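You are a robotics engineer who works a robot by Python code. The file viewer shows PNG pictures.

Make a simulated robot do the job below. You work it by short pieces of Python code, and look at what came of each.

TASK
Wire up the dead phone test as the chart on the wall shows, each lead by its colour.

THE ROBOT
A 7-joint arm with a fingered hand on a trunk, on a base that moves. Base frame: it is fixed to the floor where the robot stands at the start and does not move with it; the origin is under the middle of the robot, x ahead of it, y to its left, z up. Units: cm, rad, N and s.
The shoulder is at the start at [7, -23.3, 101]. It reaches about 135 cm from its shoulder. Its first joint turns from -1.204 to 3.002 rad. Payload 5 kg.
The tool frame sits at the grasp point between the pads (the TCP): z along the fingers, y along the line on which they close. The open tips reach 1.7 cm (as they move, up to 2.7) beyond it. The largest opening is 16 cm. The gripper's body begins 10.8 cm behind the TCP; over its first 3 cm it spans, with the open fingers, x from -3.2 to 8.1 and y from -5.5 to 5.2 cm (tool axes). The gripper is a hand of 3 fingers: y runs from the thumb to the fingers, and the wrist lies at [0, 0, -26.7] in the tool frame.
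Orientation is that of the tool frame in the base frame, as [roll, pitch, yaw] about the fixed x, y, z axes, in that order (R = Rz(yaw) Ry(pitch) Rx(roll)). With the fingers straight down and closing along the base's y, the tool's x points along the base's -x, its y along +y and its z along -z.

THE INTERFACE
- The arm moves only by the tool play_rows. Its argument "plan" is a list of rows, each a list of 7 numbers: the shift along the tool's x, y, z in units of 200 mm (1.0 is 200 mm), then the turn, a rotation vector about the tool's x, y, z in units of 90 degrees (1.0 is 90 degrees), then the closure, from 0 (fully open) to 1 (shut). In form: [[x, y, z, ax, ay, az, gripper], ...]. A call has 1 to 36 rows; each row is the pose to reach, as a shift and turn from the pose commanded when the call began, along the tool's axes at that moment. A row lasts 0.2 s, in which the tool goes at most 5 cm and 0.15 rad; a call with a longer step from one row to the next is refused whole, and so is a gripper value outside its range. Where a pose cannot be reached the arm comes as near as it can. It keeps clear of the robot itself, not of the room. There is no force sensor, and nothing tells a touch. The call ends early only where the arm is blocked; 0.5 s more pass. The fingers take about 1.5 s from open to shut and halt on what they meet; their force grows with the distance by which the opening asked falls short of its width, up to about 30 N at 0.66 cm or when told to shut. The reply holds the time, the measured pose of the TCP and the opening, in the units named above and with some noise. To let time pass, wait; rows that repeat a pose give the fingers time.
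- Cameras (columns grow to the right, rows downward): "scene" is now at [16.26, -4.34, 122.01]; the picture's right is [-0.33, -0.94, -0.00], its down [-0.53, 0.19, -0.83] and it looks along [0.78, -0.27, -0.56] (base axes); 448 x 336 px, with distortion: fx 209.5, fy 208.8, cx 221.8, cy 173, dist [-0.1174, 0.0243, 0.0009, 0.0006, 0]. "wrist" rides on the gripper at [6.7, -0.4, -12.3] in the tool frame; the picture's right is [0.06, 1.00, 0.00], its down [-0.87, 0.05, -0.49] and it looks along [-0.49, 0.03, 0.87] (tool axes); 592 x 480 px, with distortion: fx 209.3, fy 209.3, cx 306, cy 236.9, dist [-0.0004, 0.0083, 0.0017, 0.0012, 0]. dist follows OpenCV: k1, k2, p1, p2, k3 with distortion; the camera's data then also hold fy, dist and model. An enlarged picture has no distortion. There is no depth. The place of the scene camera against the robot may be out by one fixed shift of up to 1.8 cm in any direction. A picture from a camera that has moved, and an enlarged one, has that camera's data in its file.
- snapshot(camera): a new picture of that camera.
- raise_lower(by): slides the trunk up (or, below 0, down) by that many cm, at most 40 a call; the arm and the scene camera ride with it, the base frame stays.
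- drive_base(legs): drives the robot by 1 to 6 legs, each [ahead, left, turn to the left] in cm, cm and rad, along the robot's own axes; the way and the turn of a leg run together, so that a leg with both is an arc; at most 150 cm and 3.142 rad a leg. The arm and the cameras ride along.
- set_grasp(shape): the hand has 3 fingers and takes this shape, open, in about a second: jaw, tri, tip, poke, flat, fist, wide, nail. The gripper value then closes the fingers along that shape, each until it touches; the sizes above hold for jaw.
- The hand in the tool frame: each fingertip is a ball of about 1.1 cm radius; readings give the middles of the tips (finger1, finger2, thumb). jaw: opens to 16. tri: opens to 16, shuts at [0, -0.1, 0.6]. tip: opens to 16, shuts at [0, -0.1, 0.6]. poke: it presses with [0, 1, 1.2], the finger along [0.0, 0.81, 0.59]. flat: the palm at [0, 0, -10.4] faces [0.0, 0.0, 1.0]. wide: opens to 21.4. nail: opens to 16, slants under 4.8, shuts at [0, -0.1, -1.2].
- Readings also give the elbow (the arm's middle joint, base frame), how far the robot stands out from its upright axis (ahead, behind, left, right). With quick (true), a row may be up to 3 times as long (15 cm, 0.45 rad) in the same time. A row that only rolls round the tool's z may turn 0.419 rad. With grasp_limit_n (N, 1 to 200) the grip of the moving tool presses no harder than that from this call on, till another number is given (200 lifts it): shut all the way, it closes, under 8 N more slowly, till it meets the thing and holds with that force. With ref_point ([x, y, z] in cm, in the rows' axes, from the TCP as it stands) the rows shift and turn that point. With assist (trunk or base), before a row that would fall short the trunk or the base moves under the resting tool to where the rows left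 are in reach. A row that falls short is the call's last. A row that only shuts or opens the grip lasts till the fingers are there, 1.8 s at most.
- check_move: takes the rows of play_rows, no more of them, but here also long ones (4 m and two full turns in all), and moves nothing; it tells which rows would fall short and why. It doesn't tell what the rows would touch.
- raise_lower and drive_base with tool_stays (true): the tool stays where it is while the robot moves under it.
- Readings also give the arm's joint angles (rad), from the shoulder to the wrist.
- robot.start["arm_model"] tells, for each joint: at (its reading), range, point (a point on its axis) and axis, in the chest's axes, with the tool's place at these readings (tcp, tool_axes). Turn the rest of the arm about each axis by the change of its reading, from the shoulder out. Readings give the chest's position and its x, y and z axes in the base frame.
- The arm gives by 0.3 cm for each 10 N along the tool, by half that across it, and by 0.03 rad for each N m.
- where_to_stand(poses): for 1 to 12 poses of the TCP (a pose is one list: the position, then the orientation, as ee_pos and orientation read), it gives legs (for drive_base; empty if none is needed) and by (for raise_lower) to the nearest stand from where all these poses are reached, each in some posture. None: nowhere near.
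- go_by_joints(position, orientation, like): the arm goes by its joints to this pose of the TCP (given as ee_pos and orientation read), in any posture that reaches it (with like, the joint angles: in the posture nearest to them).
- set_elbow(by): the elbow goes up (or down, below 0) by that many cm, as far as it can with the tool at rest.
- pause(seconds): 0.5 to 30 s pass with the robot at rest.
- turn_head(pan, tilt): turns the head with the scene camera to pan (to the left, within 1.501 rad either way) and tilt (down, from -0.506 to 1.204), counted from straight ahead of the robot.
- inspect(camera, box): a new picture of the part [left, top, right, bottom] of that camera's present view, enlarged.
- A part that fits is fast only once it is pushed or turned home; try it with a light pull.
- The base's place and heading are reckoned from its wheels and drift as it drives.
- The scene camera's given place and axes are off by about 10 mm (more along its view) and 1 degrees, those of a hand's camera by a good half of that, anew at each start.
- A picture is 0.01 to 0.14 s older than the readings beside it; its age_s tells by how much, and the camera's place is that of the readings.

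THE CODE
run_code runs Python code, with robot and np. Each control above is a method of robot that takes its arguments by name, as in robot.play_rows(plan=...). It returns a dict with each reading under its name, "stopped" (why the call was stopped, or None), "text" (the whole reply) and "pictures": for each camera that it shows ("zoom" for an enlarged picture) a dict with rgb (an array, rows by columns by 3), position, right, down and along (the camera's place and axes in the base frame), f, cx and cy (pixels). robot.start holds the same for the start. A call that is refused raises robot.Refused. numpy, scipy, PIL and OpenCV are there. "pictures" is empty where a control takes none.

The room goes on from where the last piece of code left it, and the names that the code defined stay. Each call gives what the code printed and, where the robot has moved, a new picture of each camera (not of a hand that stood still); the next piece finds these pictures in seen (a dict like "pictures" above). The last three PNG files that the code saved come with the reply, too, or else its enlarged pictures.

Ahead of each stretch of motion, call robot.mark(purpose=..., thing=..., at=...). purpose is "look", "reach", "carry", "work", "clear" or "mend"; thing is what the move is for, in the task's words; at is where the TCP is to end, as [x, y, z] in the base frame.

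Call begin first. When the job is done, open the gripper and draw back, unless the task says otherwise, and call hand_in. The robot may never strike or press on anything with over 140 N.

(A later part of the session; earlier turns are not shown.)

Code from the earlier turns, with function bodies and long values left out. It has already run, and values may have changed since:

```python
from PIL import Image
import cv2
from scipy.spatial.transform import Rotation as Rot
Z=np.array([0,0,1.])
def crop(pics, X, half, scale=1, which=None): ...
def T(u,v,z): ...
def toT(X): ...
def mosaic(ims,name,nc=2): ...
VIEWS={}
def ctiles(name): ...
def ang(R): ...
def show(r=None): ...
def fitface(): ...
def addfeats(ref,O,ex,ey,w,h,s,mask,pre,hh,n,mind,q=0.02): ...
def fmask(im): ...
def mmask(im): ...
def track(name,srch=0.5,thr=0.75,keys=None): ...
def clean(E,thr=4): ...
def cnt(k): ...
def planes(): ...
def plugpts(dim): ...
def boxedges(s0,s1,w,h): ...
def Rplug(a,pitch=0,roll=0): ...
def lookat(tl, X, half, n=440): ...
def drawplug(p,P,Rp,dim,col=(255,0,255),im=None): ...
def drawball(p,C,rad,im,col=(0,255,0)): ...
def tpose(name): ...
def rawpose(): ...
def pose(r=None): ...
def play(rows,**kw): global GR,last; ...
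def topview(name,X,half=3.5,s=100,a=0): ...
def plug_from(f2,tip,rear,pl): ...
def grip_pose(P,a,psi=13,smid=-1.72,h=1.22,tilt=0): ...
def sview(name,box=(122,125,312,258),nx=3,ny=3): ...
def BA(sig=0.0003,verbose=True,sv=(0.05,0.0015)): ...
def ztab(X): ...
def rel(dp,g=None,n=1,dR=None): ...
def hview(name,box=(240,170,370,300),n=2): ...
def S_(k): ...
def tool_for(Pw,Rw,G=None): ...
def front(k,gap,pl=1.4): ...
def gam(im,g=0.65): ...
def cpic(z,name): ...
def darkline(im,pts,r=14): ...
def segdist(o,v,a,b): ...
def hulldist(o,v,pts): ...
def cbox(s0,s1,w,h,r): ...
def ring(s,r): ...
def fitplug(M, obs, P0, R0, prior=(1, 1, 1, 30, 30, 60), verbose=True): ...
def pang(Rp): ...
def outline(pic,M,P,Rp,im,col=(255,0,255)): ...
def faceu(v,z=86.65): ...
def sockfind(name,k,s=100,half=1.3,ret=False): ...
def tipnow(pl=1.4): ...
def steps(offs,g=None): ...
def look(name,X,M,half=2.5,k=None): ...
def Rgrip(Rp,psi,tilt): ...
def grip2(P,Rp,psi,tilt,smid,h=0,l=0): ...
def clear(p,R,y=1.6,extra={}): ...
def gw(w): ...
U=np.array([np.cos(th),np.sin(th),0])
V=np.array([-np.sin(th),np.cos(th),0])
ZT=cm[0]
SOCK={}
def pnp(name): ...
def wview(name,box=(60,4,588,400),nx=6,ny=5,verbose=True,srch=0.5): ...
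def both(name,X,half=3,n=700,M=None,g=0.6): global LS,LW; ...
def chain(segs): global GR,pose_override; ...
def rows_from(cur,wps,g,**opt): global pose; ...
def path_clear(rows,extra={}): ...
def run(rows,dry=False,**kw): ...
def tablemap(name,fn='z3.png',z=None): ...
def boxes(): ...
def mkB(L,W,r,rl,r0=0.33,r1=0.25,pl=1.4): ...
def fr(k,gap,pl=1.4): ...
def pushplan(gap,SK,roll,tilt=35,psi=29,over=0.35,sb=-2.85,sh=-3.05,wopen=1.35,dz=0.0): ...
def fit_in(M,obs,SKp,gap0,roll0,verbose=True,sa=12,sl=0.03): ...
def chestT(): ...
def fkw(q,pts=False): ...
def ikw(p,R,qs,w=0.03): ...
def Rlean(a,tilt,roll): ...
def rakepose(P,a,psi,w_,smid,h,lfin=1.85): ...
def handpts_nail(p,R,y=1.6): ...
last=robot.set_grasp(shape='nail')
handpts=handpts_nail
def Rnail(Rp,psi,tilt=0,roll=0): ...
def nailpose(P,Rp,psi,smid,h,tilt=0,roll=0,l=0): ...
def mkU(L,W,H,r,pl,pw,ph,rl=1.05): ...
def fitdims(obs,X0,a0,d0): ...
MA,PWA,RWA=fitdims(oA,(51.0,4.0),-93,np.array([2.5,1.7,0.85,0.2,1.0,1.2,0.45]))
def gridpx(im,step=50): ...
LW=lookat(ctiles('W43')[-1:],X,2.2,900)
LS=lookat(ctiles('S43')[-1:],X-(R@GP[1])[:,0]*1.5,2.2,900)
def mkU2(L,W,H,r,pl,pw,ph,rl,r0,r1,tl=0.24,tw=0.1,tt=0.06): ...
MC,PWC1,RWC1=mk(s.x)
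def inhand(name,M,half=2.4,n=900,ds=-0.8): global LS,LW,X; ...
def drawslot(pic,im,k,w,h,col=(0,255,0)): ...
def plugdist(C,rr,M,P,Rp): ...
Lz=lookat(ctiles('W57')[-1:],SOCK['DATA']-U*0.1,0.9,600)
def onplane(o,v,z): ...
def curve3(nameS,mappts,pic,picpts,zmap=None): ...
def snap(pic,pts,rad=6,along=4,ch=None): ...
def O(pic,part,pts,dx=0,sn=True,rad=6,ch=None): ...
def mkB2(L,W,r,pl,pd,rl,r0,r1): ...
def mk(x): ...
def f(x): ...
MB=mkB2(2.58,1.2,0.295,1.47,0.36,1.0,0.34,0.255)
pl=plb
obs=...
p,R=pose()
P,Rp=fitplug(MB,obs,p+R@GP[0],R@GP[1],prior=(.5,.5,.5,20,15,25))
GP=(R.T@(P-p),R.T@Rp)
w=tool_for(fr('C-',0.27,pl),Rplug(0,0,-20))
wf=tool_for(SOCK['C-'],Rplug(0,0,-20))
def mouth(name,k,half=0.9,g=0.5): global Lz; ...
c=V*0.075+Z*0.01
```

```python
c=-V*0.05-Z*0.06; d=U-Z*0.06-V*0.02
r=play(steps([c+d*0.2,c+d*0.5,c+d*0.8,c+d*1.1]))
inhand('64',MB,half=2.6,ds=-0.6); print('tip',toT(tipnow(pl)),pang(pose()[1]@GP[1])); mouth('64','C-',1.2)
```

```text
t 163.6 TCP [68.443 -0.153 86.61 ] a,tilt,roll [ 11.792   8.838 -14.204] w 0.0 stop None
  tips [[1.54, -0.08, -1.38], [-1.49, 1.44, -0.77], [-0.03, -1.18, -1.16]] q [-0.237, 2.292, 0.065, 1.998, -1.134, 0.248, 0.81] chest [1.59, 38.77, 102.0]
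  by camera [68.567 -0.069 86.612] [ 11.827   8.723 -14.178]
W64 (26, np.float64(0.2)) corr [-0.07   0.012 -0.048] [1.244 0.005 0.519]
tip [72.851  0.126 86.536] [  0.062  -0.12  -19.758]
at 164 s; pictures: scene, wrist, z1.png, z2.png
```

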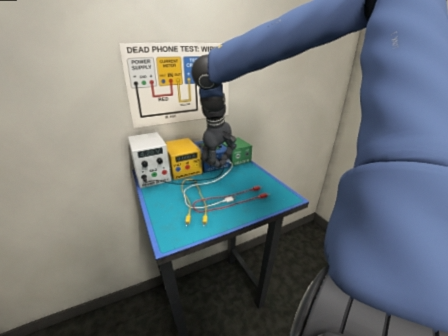

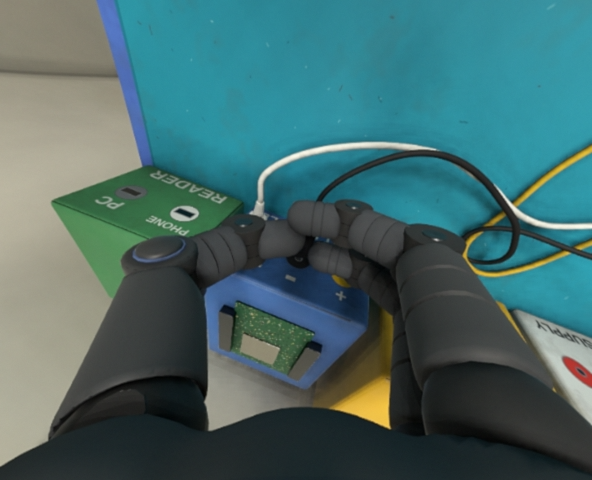

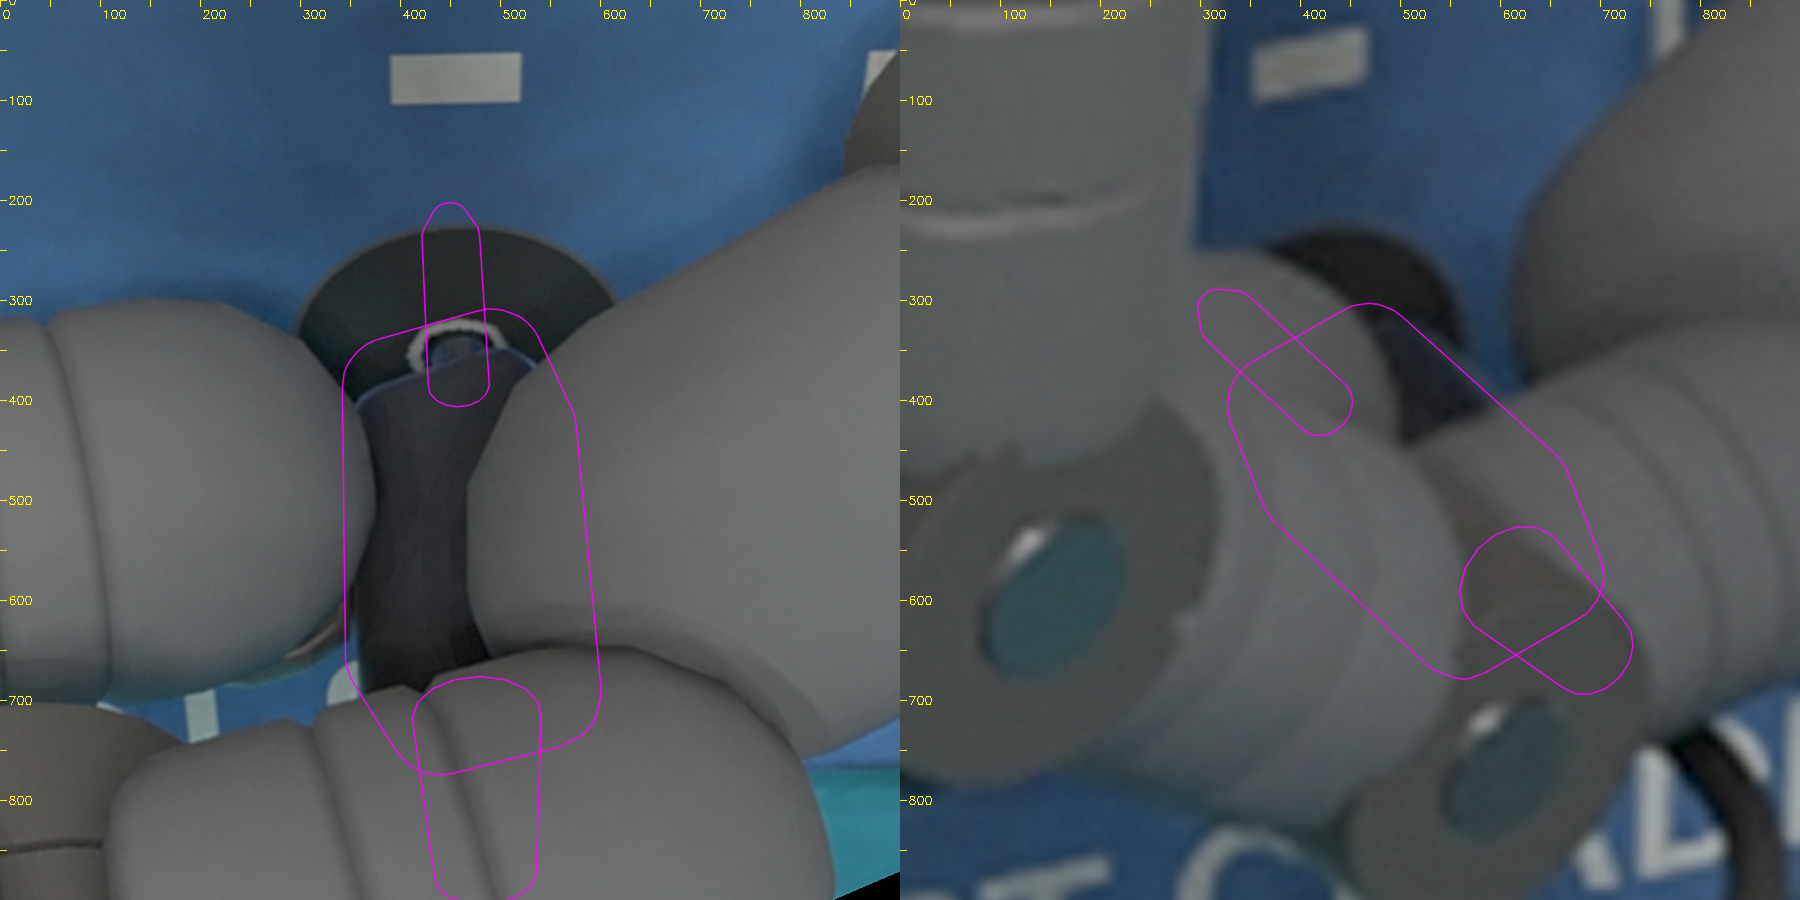

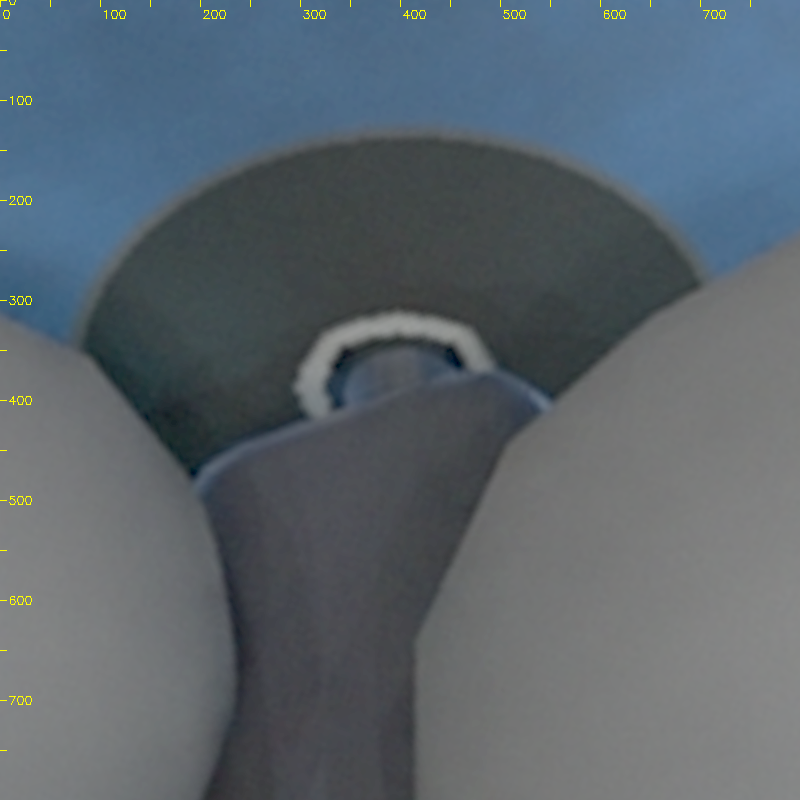

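```python
obs=[O(LW,'body',[(390,383),(430,368),(480,352),(505,348),(528,364),(365,397),(357,630),(359,670)],ch=None,rad=4),O(LS,'body',[(1445,345),(1470,372)],900,rad=6,ch=1)]
P,Rp=fit_in(MB,obs,SOCK['C-'],0.5,-20,sa=3)
p,R=pose()
for t in last['fingertips']: print((Rplug(0).T@(p+R@np.array(t)-P)).round(2))
mosaic([gridpx(outline(l,MB,P,Rp,gam(l['rgb'],0.5))) for l in (LW,LS)],'z1.png')
```

```text
gap,a,pitch,roll [  0.509   1.925   0.663 -23.484] [0.013 0.001] res [ 0.01  0.   -0.    0.   -0.02  0.   -0.01 -0.    0.01 -0.  ]
[-4.15 -0.4   1.17]
[-1.42  1.63  0.64]
[-2.38 -1.12  1.45]
at 164 s; pictures: z1.png
```

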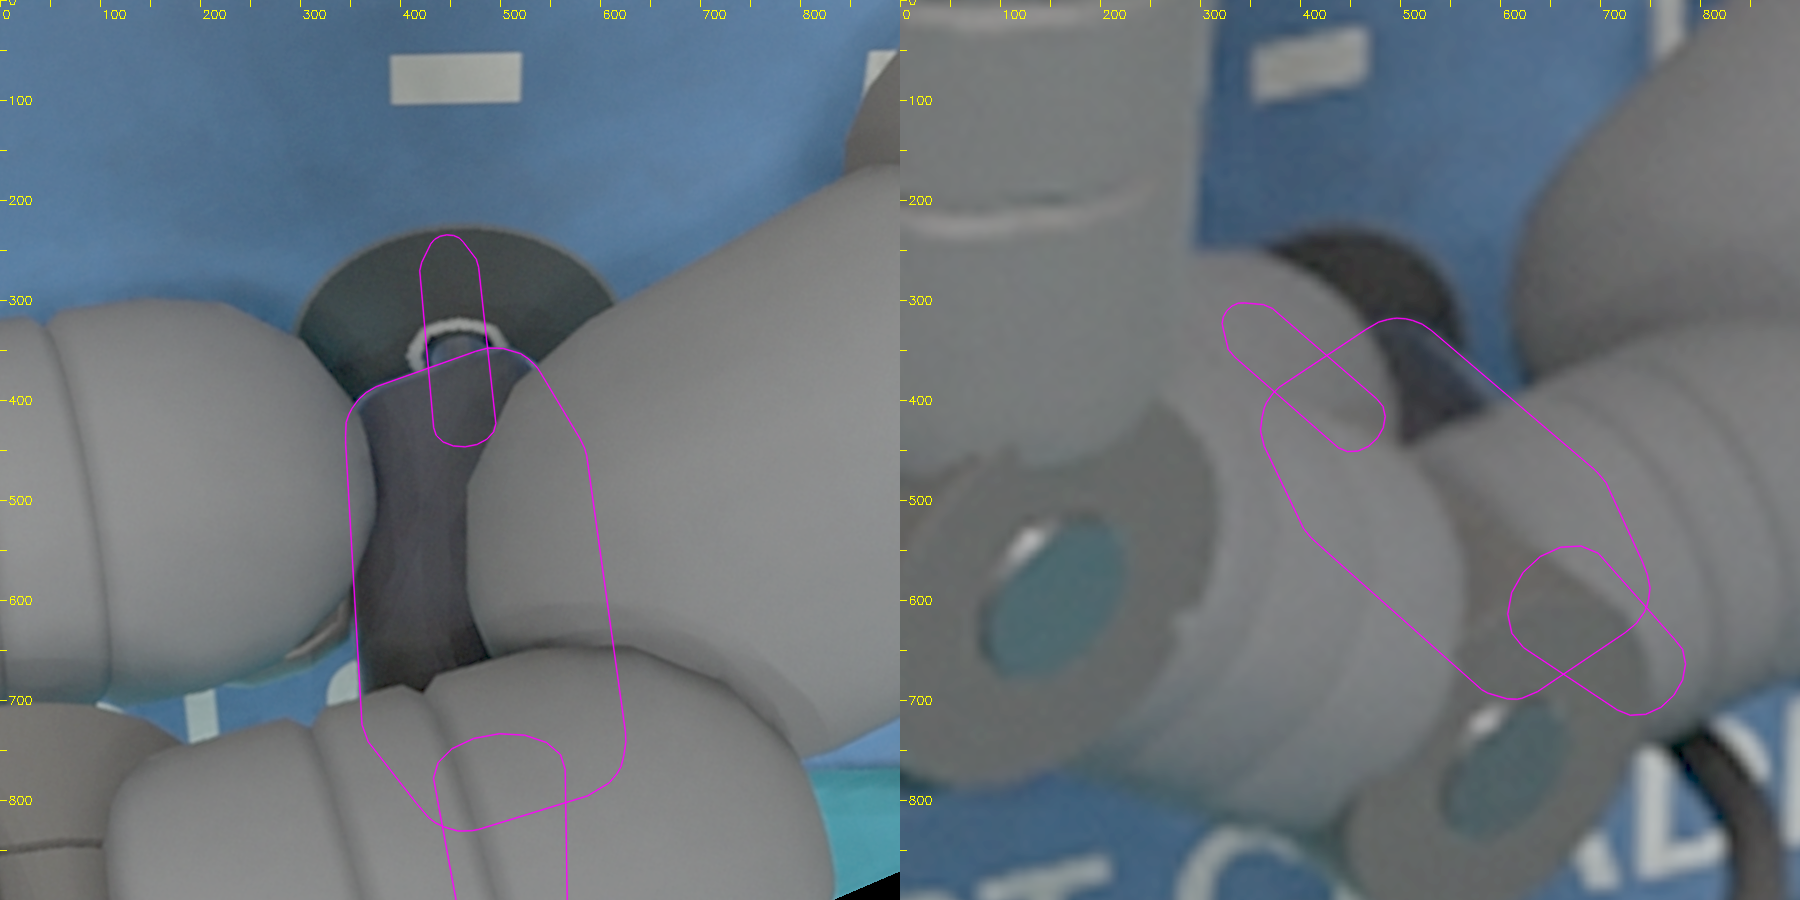

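```python
robot.mark(purpose='work',thing='black lead plug',at=[float(x) for x in p-U*0.3])
b=-U*1.02-Z*0.17
rows=steps([-U*0.13])+steps([-U*0.13],gw(1.5))+steps([-U*0.6-Z*0.1,b],gw(1.5))+steps([b],1.0)
r=play(rows,grasp_limit_n=8)
both('65',SOCK['C-']-U*1.9,2.6,900); mosaic([gridpx(outline(l,MB,P,Rp,gam(l['rgb'],0.5))) for l in (LW,LS)],'z1.png')
p,R=pose()
for t in last['fingertips']: print((Rplug(0).T@(p+R@np.array(t)-P)).round(2))
```

```text
t 167.3 TCP [67.636 -0.045 86.49 ] a,tilt,roll [ 11.511   9.025 -14.254] w 0.0 stop None
  tips [[1.47, 0.68, -1.22], [-1.39, 1.24, -1.17], [0.07, -0.97, -1.43]] q [-0.22, 2.285, 0.058, 2.021, -1.138, 0.239, 0.824] chest [1.64, 38.75, 102.0]
  by camera [67.58   0.013 86.445] [ 11.584   8.882 -14.203]
W65 (30, np.float64(0.2)) corr [-0.145  0.059  0.017] [ 0.959  1.471 -0.106]
[-5.11  0.36  0.66]
[-2.46  1.55  0.89]
[-3.48 -0.84  1.47]
at 168 s; pictures: scene, wrist, z1.png
```

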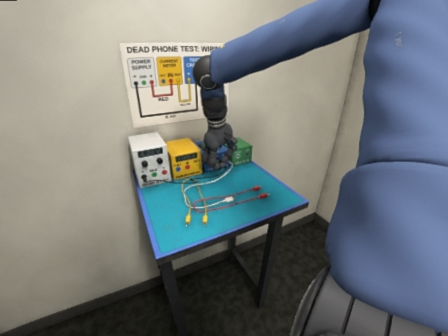

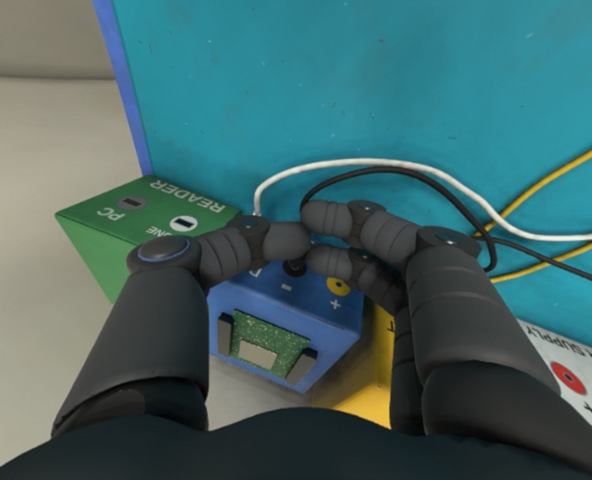

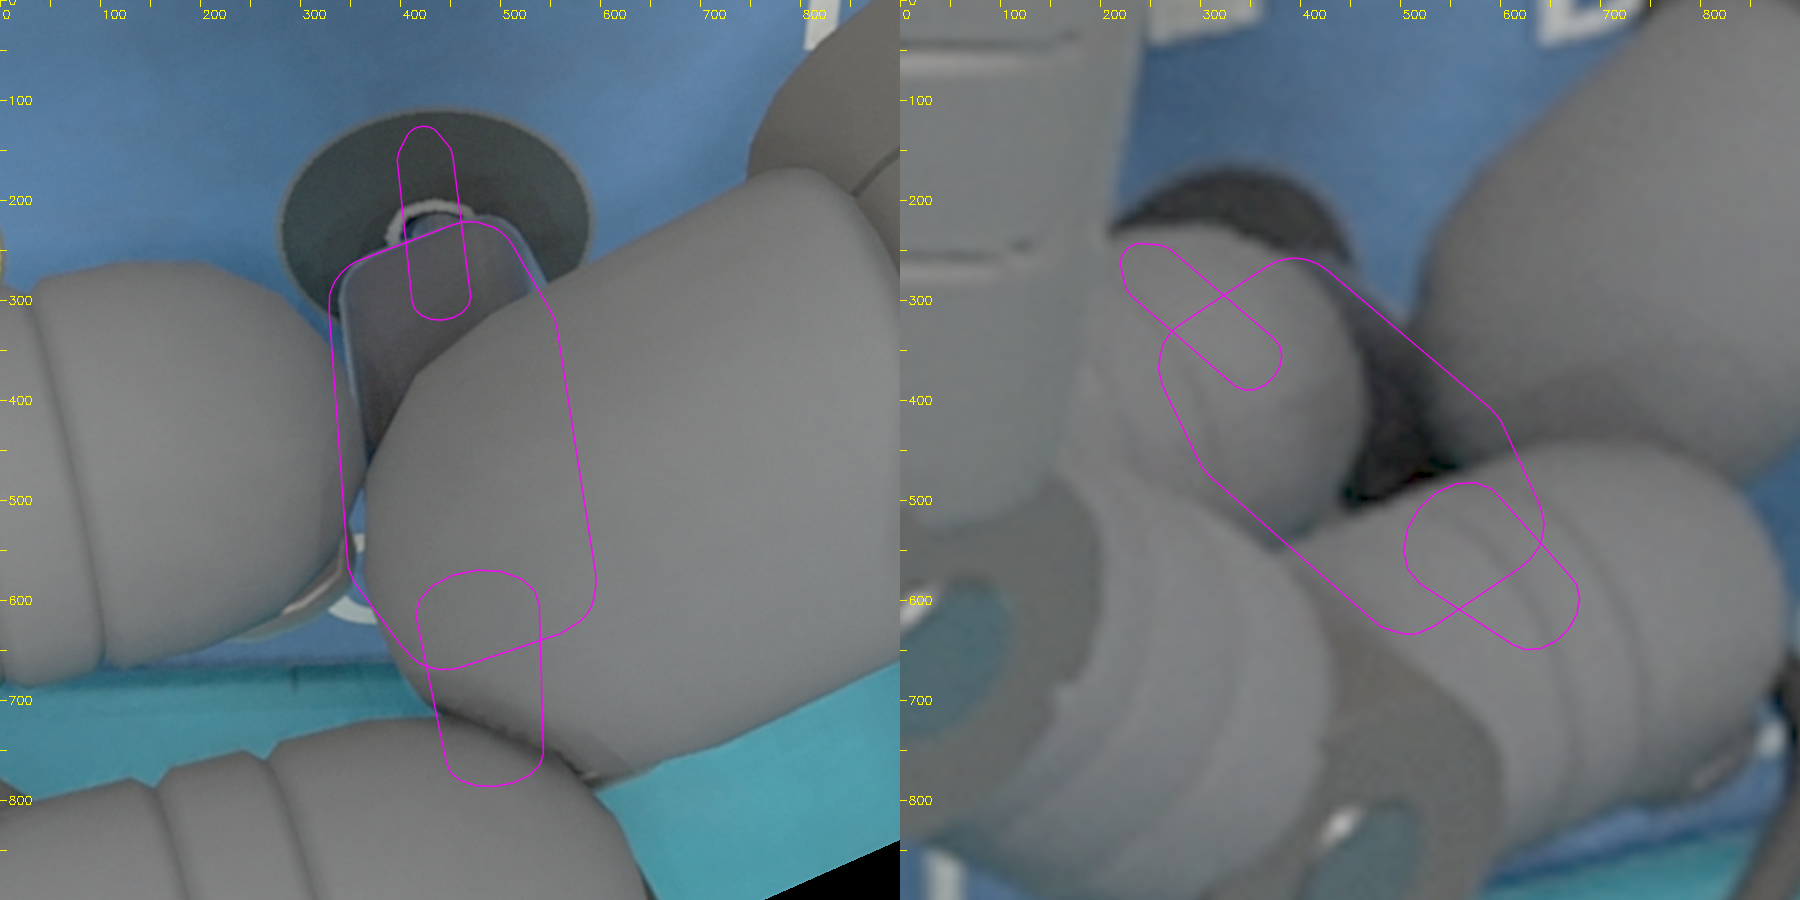

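```python
c=V*0.08; d=U-Z*0.03
r=play(steps([c+d*0.25,c+d*0.55,c+d*0.85,c+d*1.1]))
both('66',SOCK['C-']-U*1.2,2.6,900); mosaic([gridpx(outline(l,MB,SOCK['C-'],Rplug(0,0,-23),gam(l['rgb'],0.5))) for l in (LW,LS)],'z1.png')
p,R=pose()
for t in last['fingertips']: print((Rplug(0).T@(p+R@np.array(t)-SOCK['C-'])).round(2))
```

```text
t 168.7 TCP [67.862 -0.234 86.49 ] a,tilt,roll [ 11.293   8.912 -14.372] w 0.0 stop None
  tips [[1.5, 0.61, -1.22], [-1.45, 1.11, -1.08], [0.04, -0.57, -1.58]] q [-0.236, 2.288, 0.065, 2.007, -1.136, 0.243, 0.82] chest [1.51, 38.76, 101.93]
  by camera [67.907 -0.174 86.426] [ 11.471   8.889 -14.201]
W66 (30, np.float64(0.16)) corr [-0.008  0.061 -0.08 ] [ 3.509 -0.823  0.216]
[-5.41  0.19  0.69]
[-2.64  1.32  0.85]
[-3.85 -0.52  1.53]
at 169 s; pictures: scene, wrist, z1.png
```

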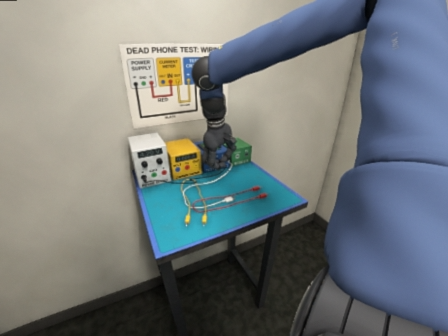

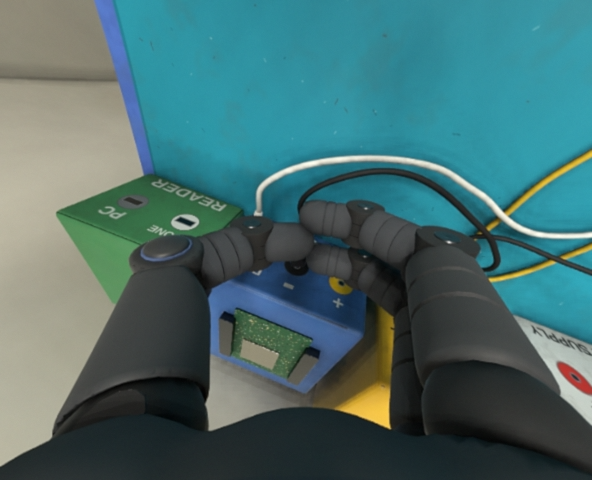

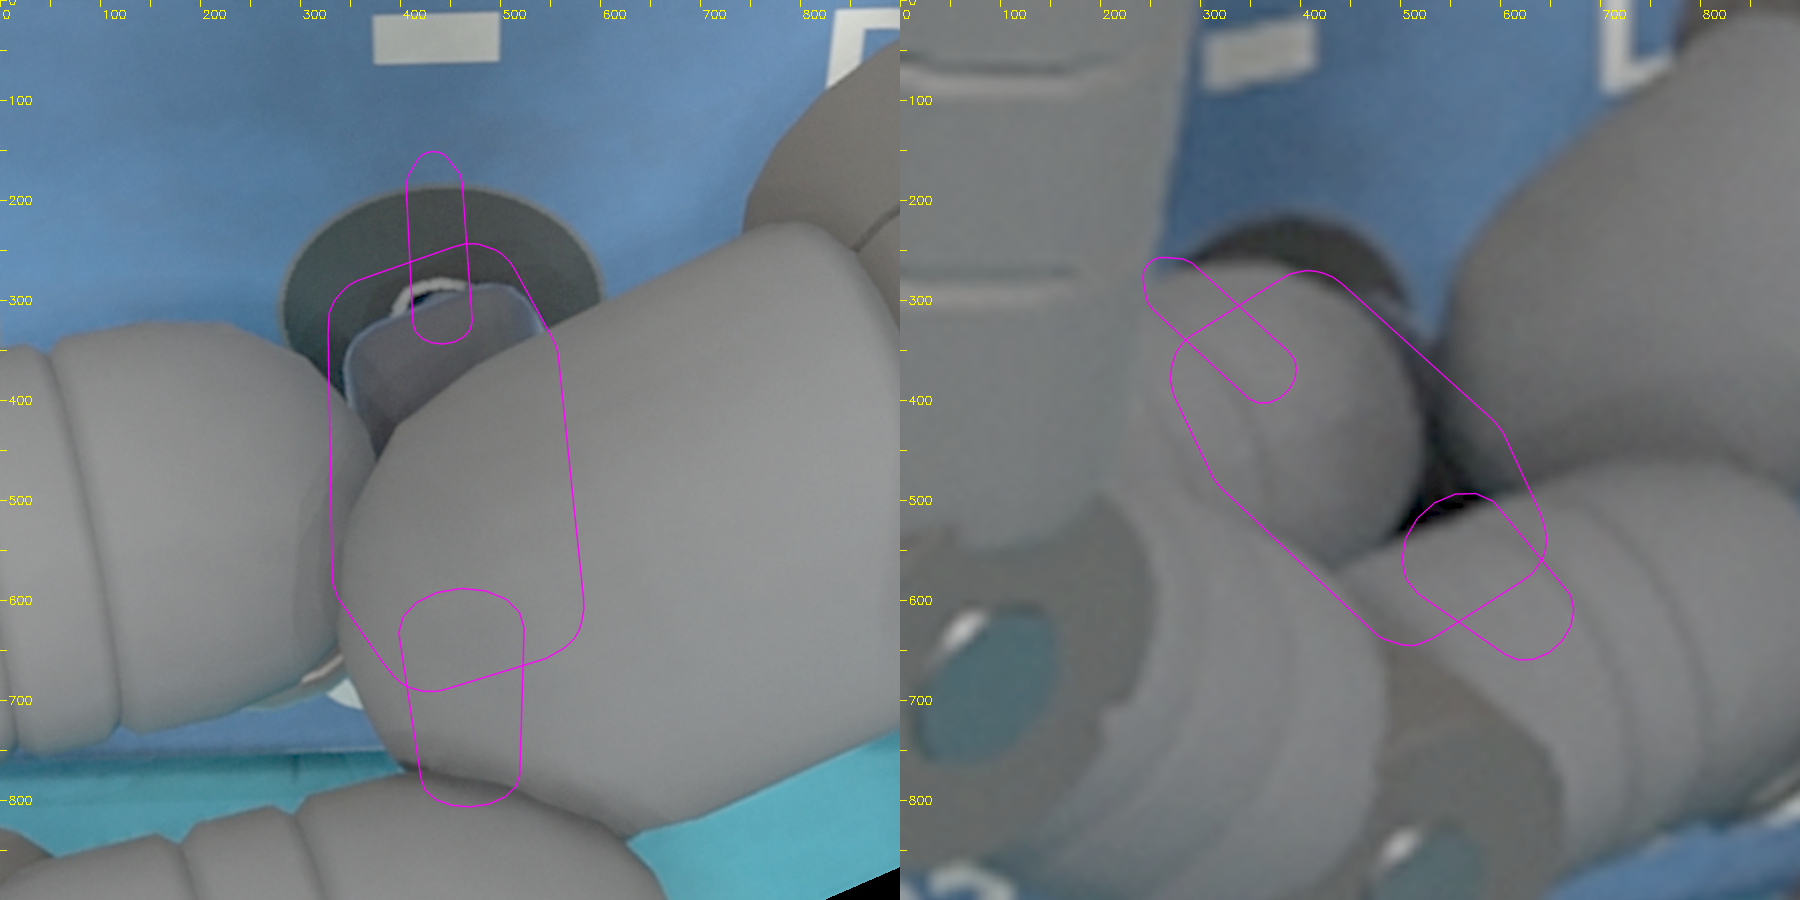

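```python
b=-U*0.95+V*0.3
robot.mark(purpose='mend',thing='black lead plug',at=[float(x) for x in p+V*0.5-U*0.15])
r=play(steps([-U*0.5,-U*0.95])+steps([b],0.975)*2,grasp_limit_n=15)
both('67',SOCK['C-']-U*1.6,2.6,900); mosaic([gridpx(outline(l,MB,SOCK['C-']-U*0.36,Rplug(0,0,-23),gam(l['rgb'],0.5))) for l in (LW,LS)],'z1.png')
p,R=pose()
def nails(P,Rp=None):
    p,R=pose(); Rp=Rplug(0) if Rp is None else Rp
    for t,o_,nm in zip(last['fingertips'],([0,-0.8,0.95],[0,-0.8,0.95],[0,0.8,1.2]),('rear','front','thumb')):
        print(nm,'ball',(Rp.T@(p+R@np.array(t)-P)).round(2),'nail front corner',(Rp.T@(p+R@(np.array(t)+o_+[-0.6,0,0])-P)).round(2))
nails(SOCK['C-']-U*0.36)
```

```text
t 170.1 TCP [67.722  0.28  86.44 ] a,tilt,roll [ 11.597   8.903 -14.259] w 0.36 stop None
  tips [[1.43, 1.2, -1.09], [-1.45, 1.16, -1.19], [0.05, -1.5, -1.25]] q [-0.229, 2.288, 0.066, 2.021, -1.138, 0.241, 0.829] chest [1.67, 38.76, 101.9]
  by camera [67.59   0.265 86.522] [ 11.705   8.795 -14.183]
W67 (32, np.float64(0.21)) corr [-0.066  0.062  0.128] [ 1.642 -0.961  0.904]
rear ball [-5.23  1.12  0.4 ] nail front corner [-4.31  0.3  -0.23]
front ball [-2.47  1.78  0.91] nail front corner [-1.55  0.96  0.28]
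thumb ball [-3.4  -1.09  1.41] nail front corner [-2.75 -0.44  0.15]
at 170 s; pictures: scene, wrist, z1.png
```

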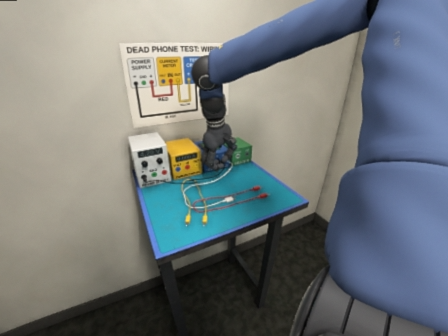

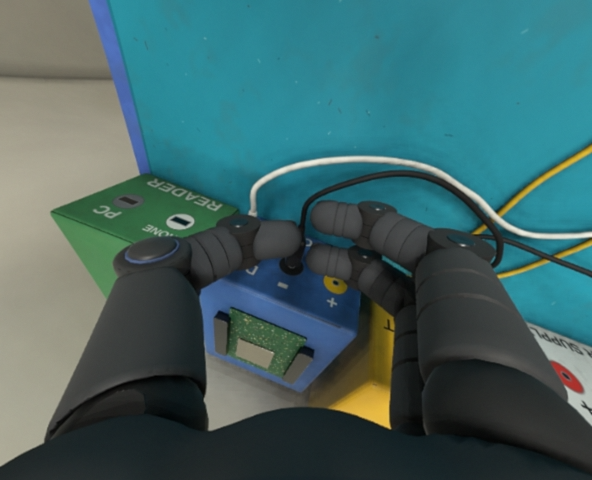

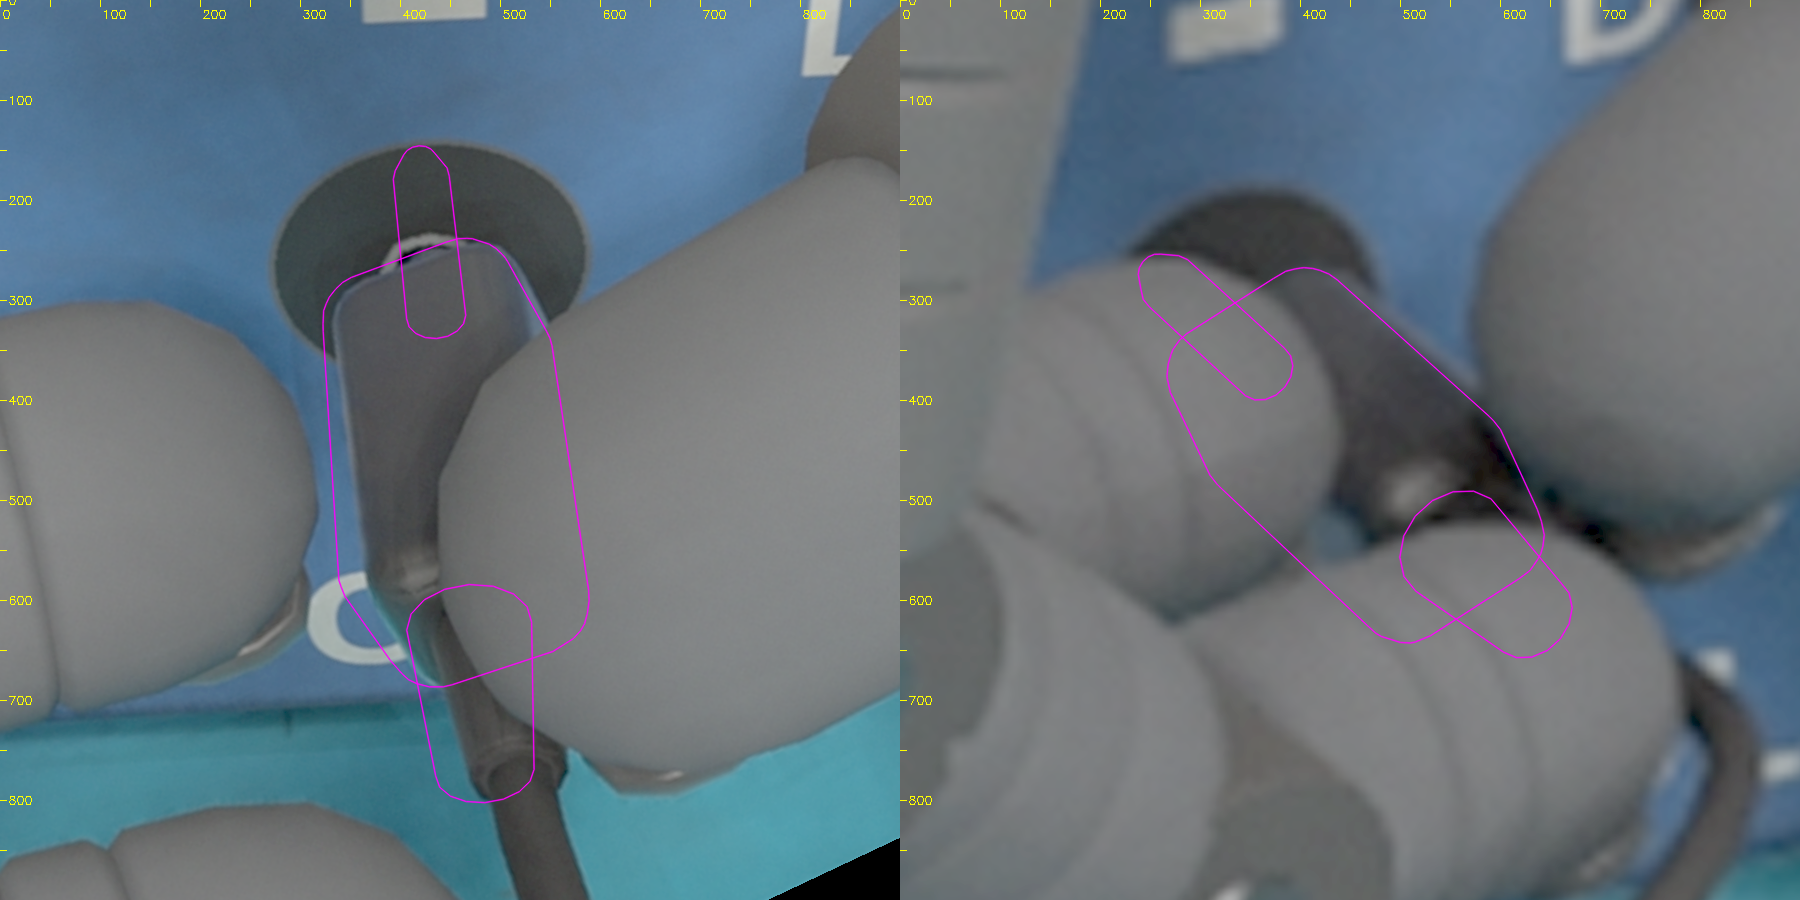

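```python
robot.mark(purpose='work',thing='black lead plug',at=[float(x) for x in p+U*0.6+V*0.15])
r=play(steps([U*0.15+V*0.08,U*0.38+V*0.16,U*0.6+V*0.22,U*0.82+V*0.26]))
both('68',SOCK['C-']-U*1.3,2.6,900); mosaic([gridpx(outline(l,MB,SOCK['C-'],Rplug(0,0,-23),gam(l['rgb'],0.5))) for l in (LW,LS)],'z1.png')
nails(SOCK['C-']); print(toT(pose()[0]))
```

```text
t 171.2 TCP [68.093  0.374 86.37 ] a,tilt,roll [ 11.431   8.847 -14.317] w 0.45 stop None
  tips [[1.5, 1.31, -1.11], [-1.45, 1.16, -1.19], [0.04, -1.39, -1.37]] q [-0.244, 2.293, 0.073, 2.007, -1.136, 0.244, 0.829] chest [1.58, 38.77, 101.9]
  by camera [68.192  0.313 86.453] [ 11.416   8.786 -14.229]
W68 (28, np.float64(0.19)) corr [-0.012 -0.034 -0.04 ] [ 2.575  0.017 -0.442]
rear ball [-5.28  1.3   0.36] nail front corner [-4.36  0.48 -0.27]
front ball [-2.42  1.85  0.89] nail front corner [-1.51  1.03  0.26]
thumb ball [-3.4  -0.88  1.48] nail front corner [-2.75 -0.23  0.22]
[68.118  0.279 86.447]
at 171 s; pictures: scene, wrist, z1.png
```

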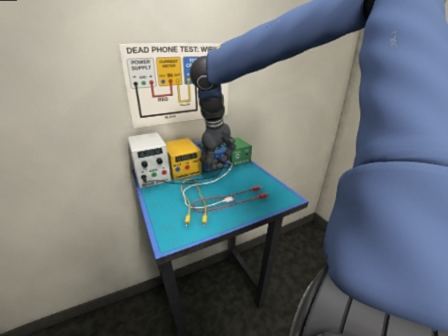

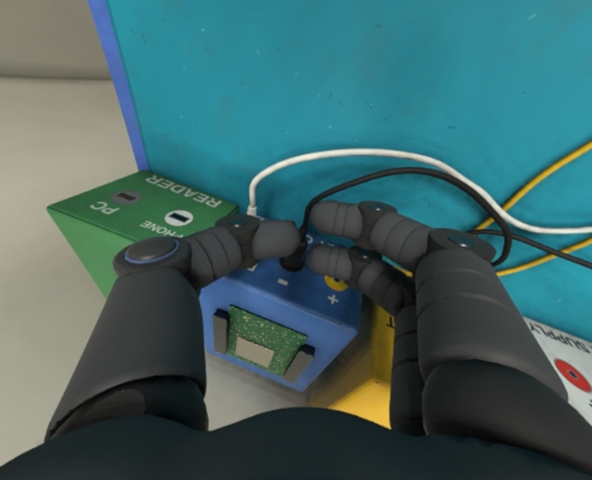

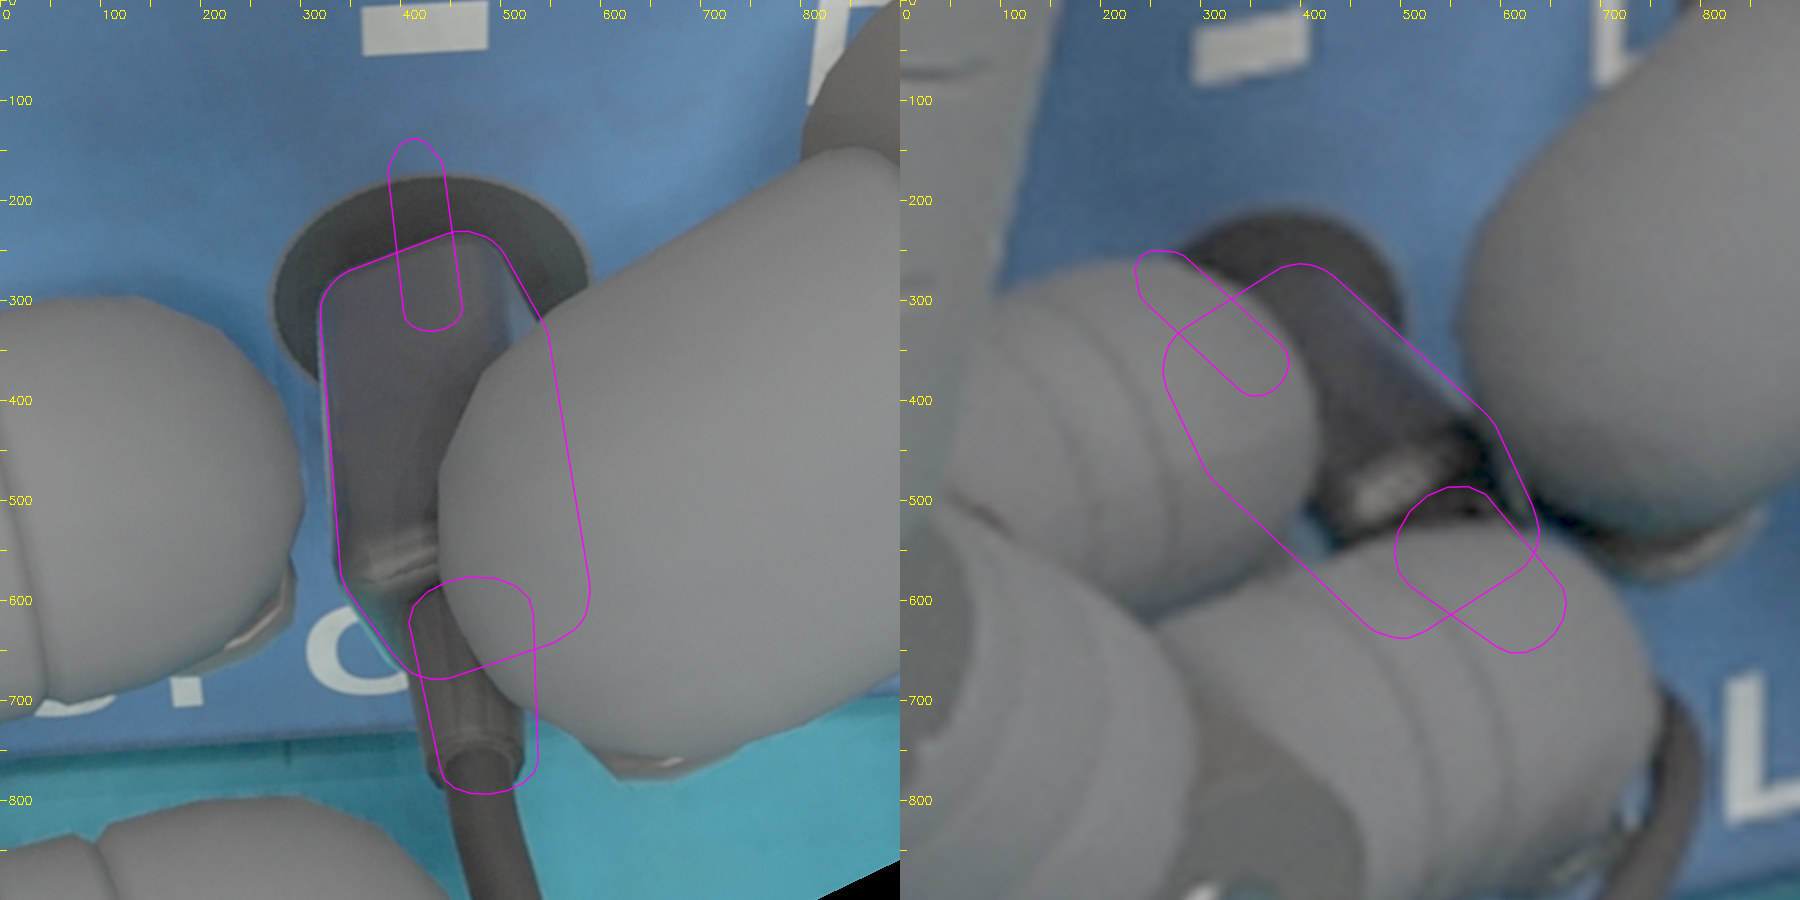

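```python
PWA0=T(*toT(PWA)[:2],ZT+0.45); RWA0=Rplug(pang(RWA)[0])
gp=nailpose(PWA0,RWA0,11,-2.05,-0.05,tilt=6,roll=-3); hv=(gp[0]+Z*1.6,gp[1])
p,R=pose()
def Rmix(R1,R2,f): return (Rot.from_matrix(R1)*Rot.from_rotvec(f*(Rot.from_matrix(R1).inv()*Rot.from_matrix(R2)).as_rotvec())).as_matrix()
robot.mark(purpose='clear',thing='black lead plug',at=[float(x) for x in p+Z*2.6-U*1.3])
r=play(steps([-U*0.4-V*0.15])+steps([-U*0.65-V*0.25],gw(1.4))+steps([-U*0.7-V*0.25+Z*0.8],gw(2.2)),grasp_limit_n=10)
p,R=pose()
robot.mark(purpose='reach',thing='white lead large plug',at=[float(x) for x in hv[0]])
r=run(chain([([(p+Z*1.8-U*0.7,R),(T(60,3,90.0),Rmix(R,hv[1],0.4)),(hv[0]+Z*2.2+U*0.8,Rmix(R,hv[1],0.9)),hv],gw(2.5),dict(vmax=2.6,wmax=0.12))]))
both('69',PWA0-RWA0[:,0]*1.2,2.6,900); mosaic([gridpx(outline(l,MA,PWA0,RWA0,gam(l['rgb'],0.8))) for l in (LW,LS)],'z1.png')
tablemap('S69')
```

```text
t 172.3 TCP [67.976  0.371 87.12 ] a,tilt,roll [ 11.858   9.076 -14.139] w 2.05 stop None
  tips [[1.46, 2.11, -1.09], [-1.53, 2.12, -1.14], [-0.01, -2.36, -1.3]] q [-0.223, 2.293, 0.068, 2.012, -1.143, 0.253, 0.817] chest [1.75, 38.79, 101.9]
  by camera [67.924  0.246 87.233] [ 11.983   8.782 -14.235]
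17 rows; every row is in reach {'meter': 2.72, 'cradle': 2.03, 'mat': 1.56}
t 176.2 TCP [51.372  7.24  83.87 ] a,tilt,roll [-82.552   5.526  -3.912] w 2.38 stop None
  tips [[1.41, 2.32, -1.09], [-1.52, 2.38, -1.23], [0.05, -2.42, -1.33]] q [-0.161, 2.203, 0.152, 2.265, -1.243, 0.454, 2.663] chest [1.72, 38.81, 101.85]
  by camera [51.225  7.167 83.793] [-82.499   5.327  -3.914]
W69 (23, np.float64(0.27)) corr [ 0.117 -0.07  -0.054] [-2.291  0.037 -0.481]
at 176 s; pictures: scene, wrist, z1.png, z3.png
```

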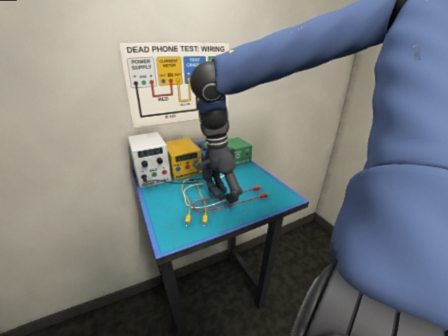

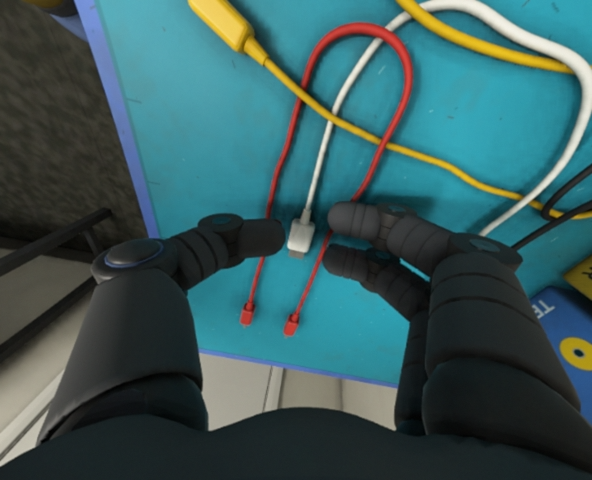

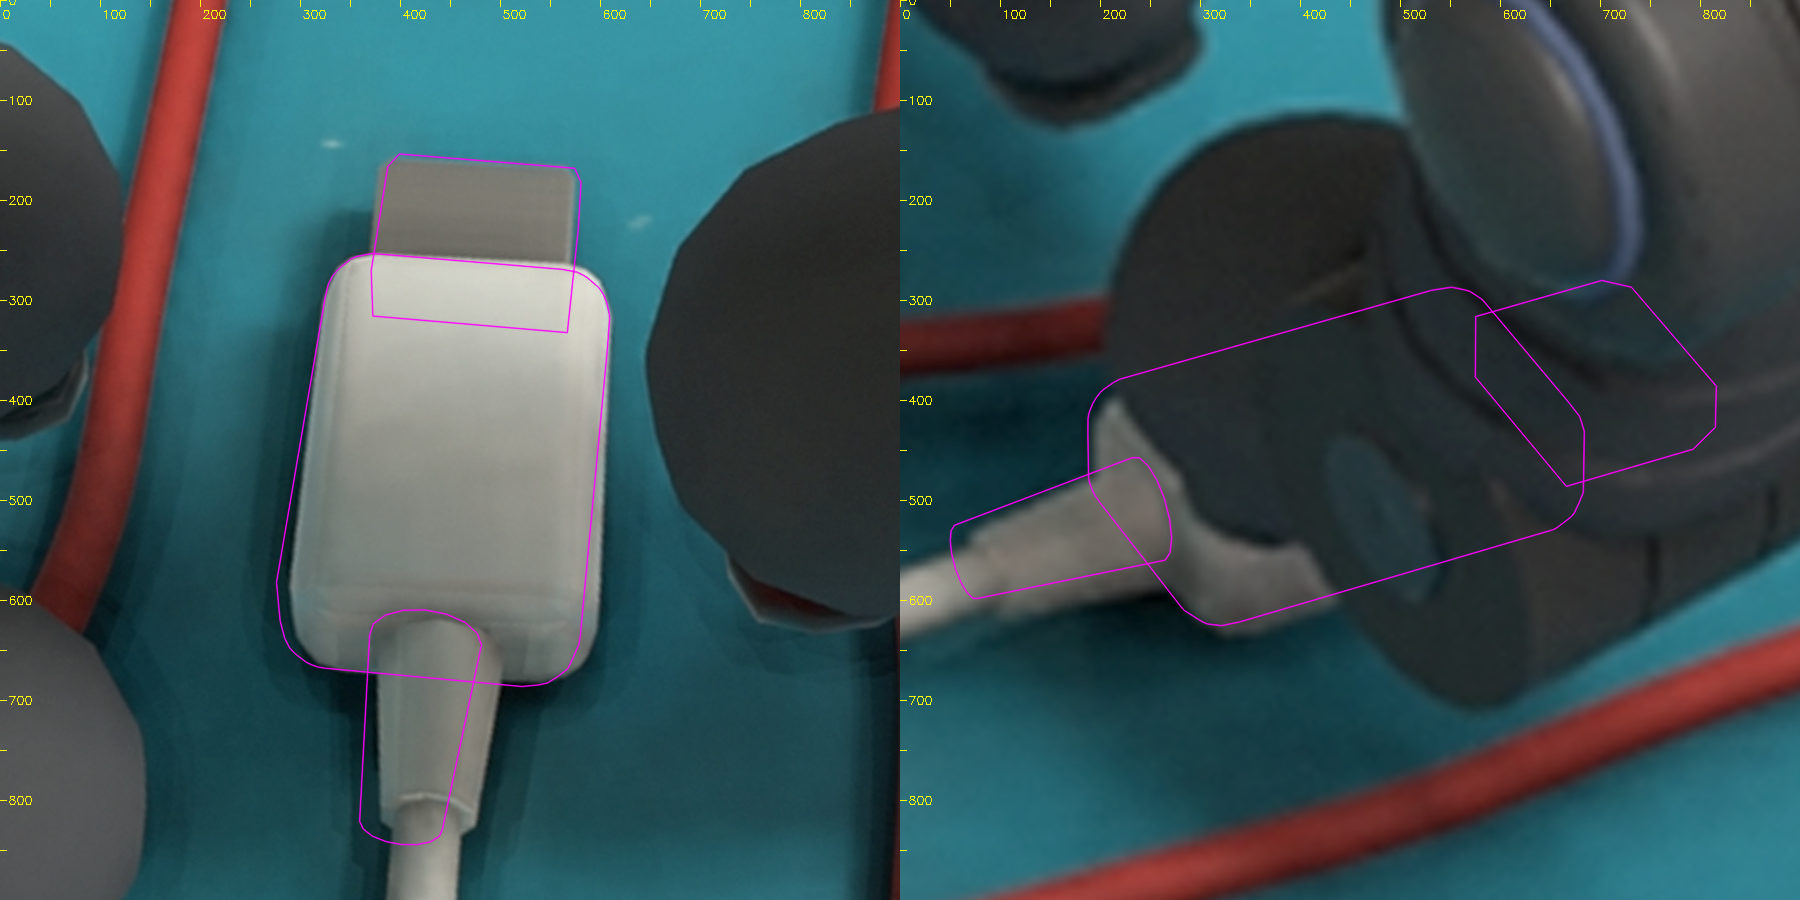

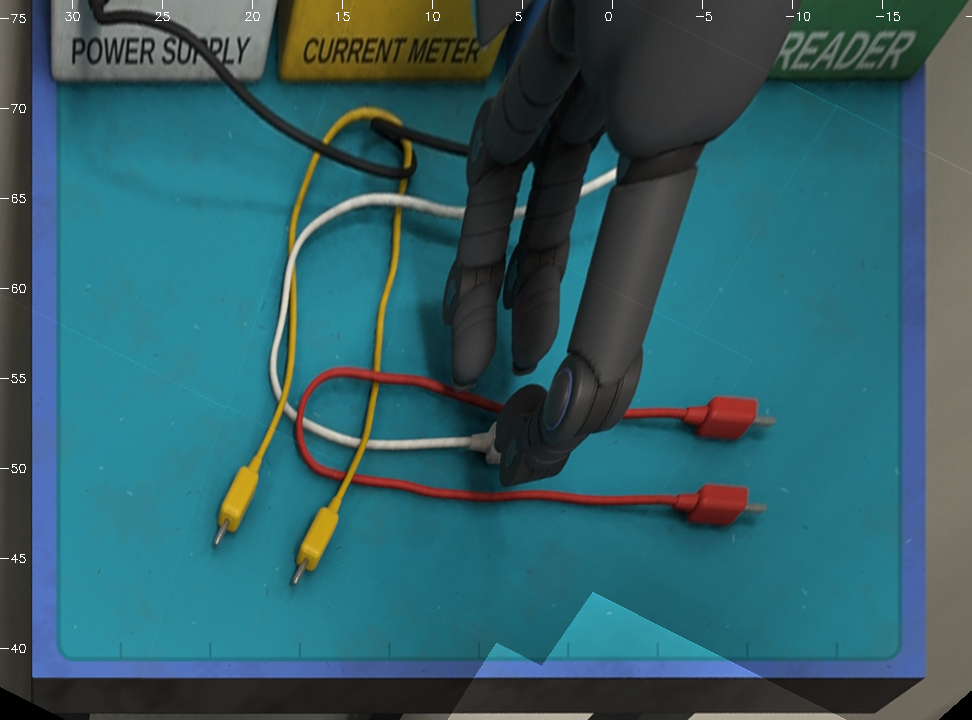

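```python
Xa=PWA0-RWA0[:,0]*1.2
L58=lookat(ctiles('S58')[:-1],Xa,2.8,900); L42=lookat(ctiles('W51')[:-1],Xa,2.8,900)
cand=[n for n in VIEWS if VIEWS[n]['cam']=='wrist' and crop(ctiles(n),Xa,0)[0]>25]
ims=[cv2.putText(gam(lookat(ctiles(n),Xa,2.8,300)['rgb'],0.8).copy(),n,(5,20),0,0.7,(255,255,0),2) for n in cand[-18:]]
mosaic(ims,'z2.png',6); mosaic([gridpx(gam(L58['rgb'],0.8)),gridpx(gam(LW['rgb'],0.8))],'z1.png')
```

```text
at 176 s; pictures: z2.png, z1.png
```

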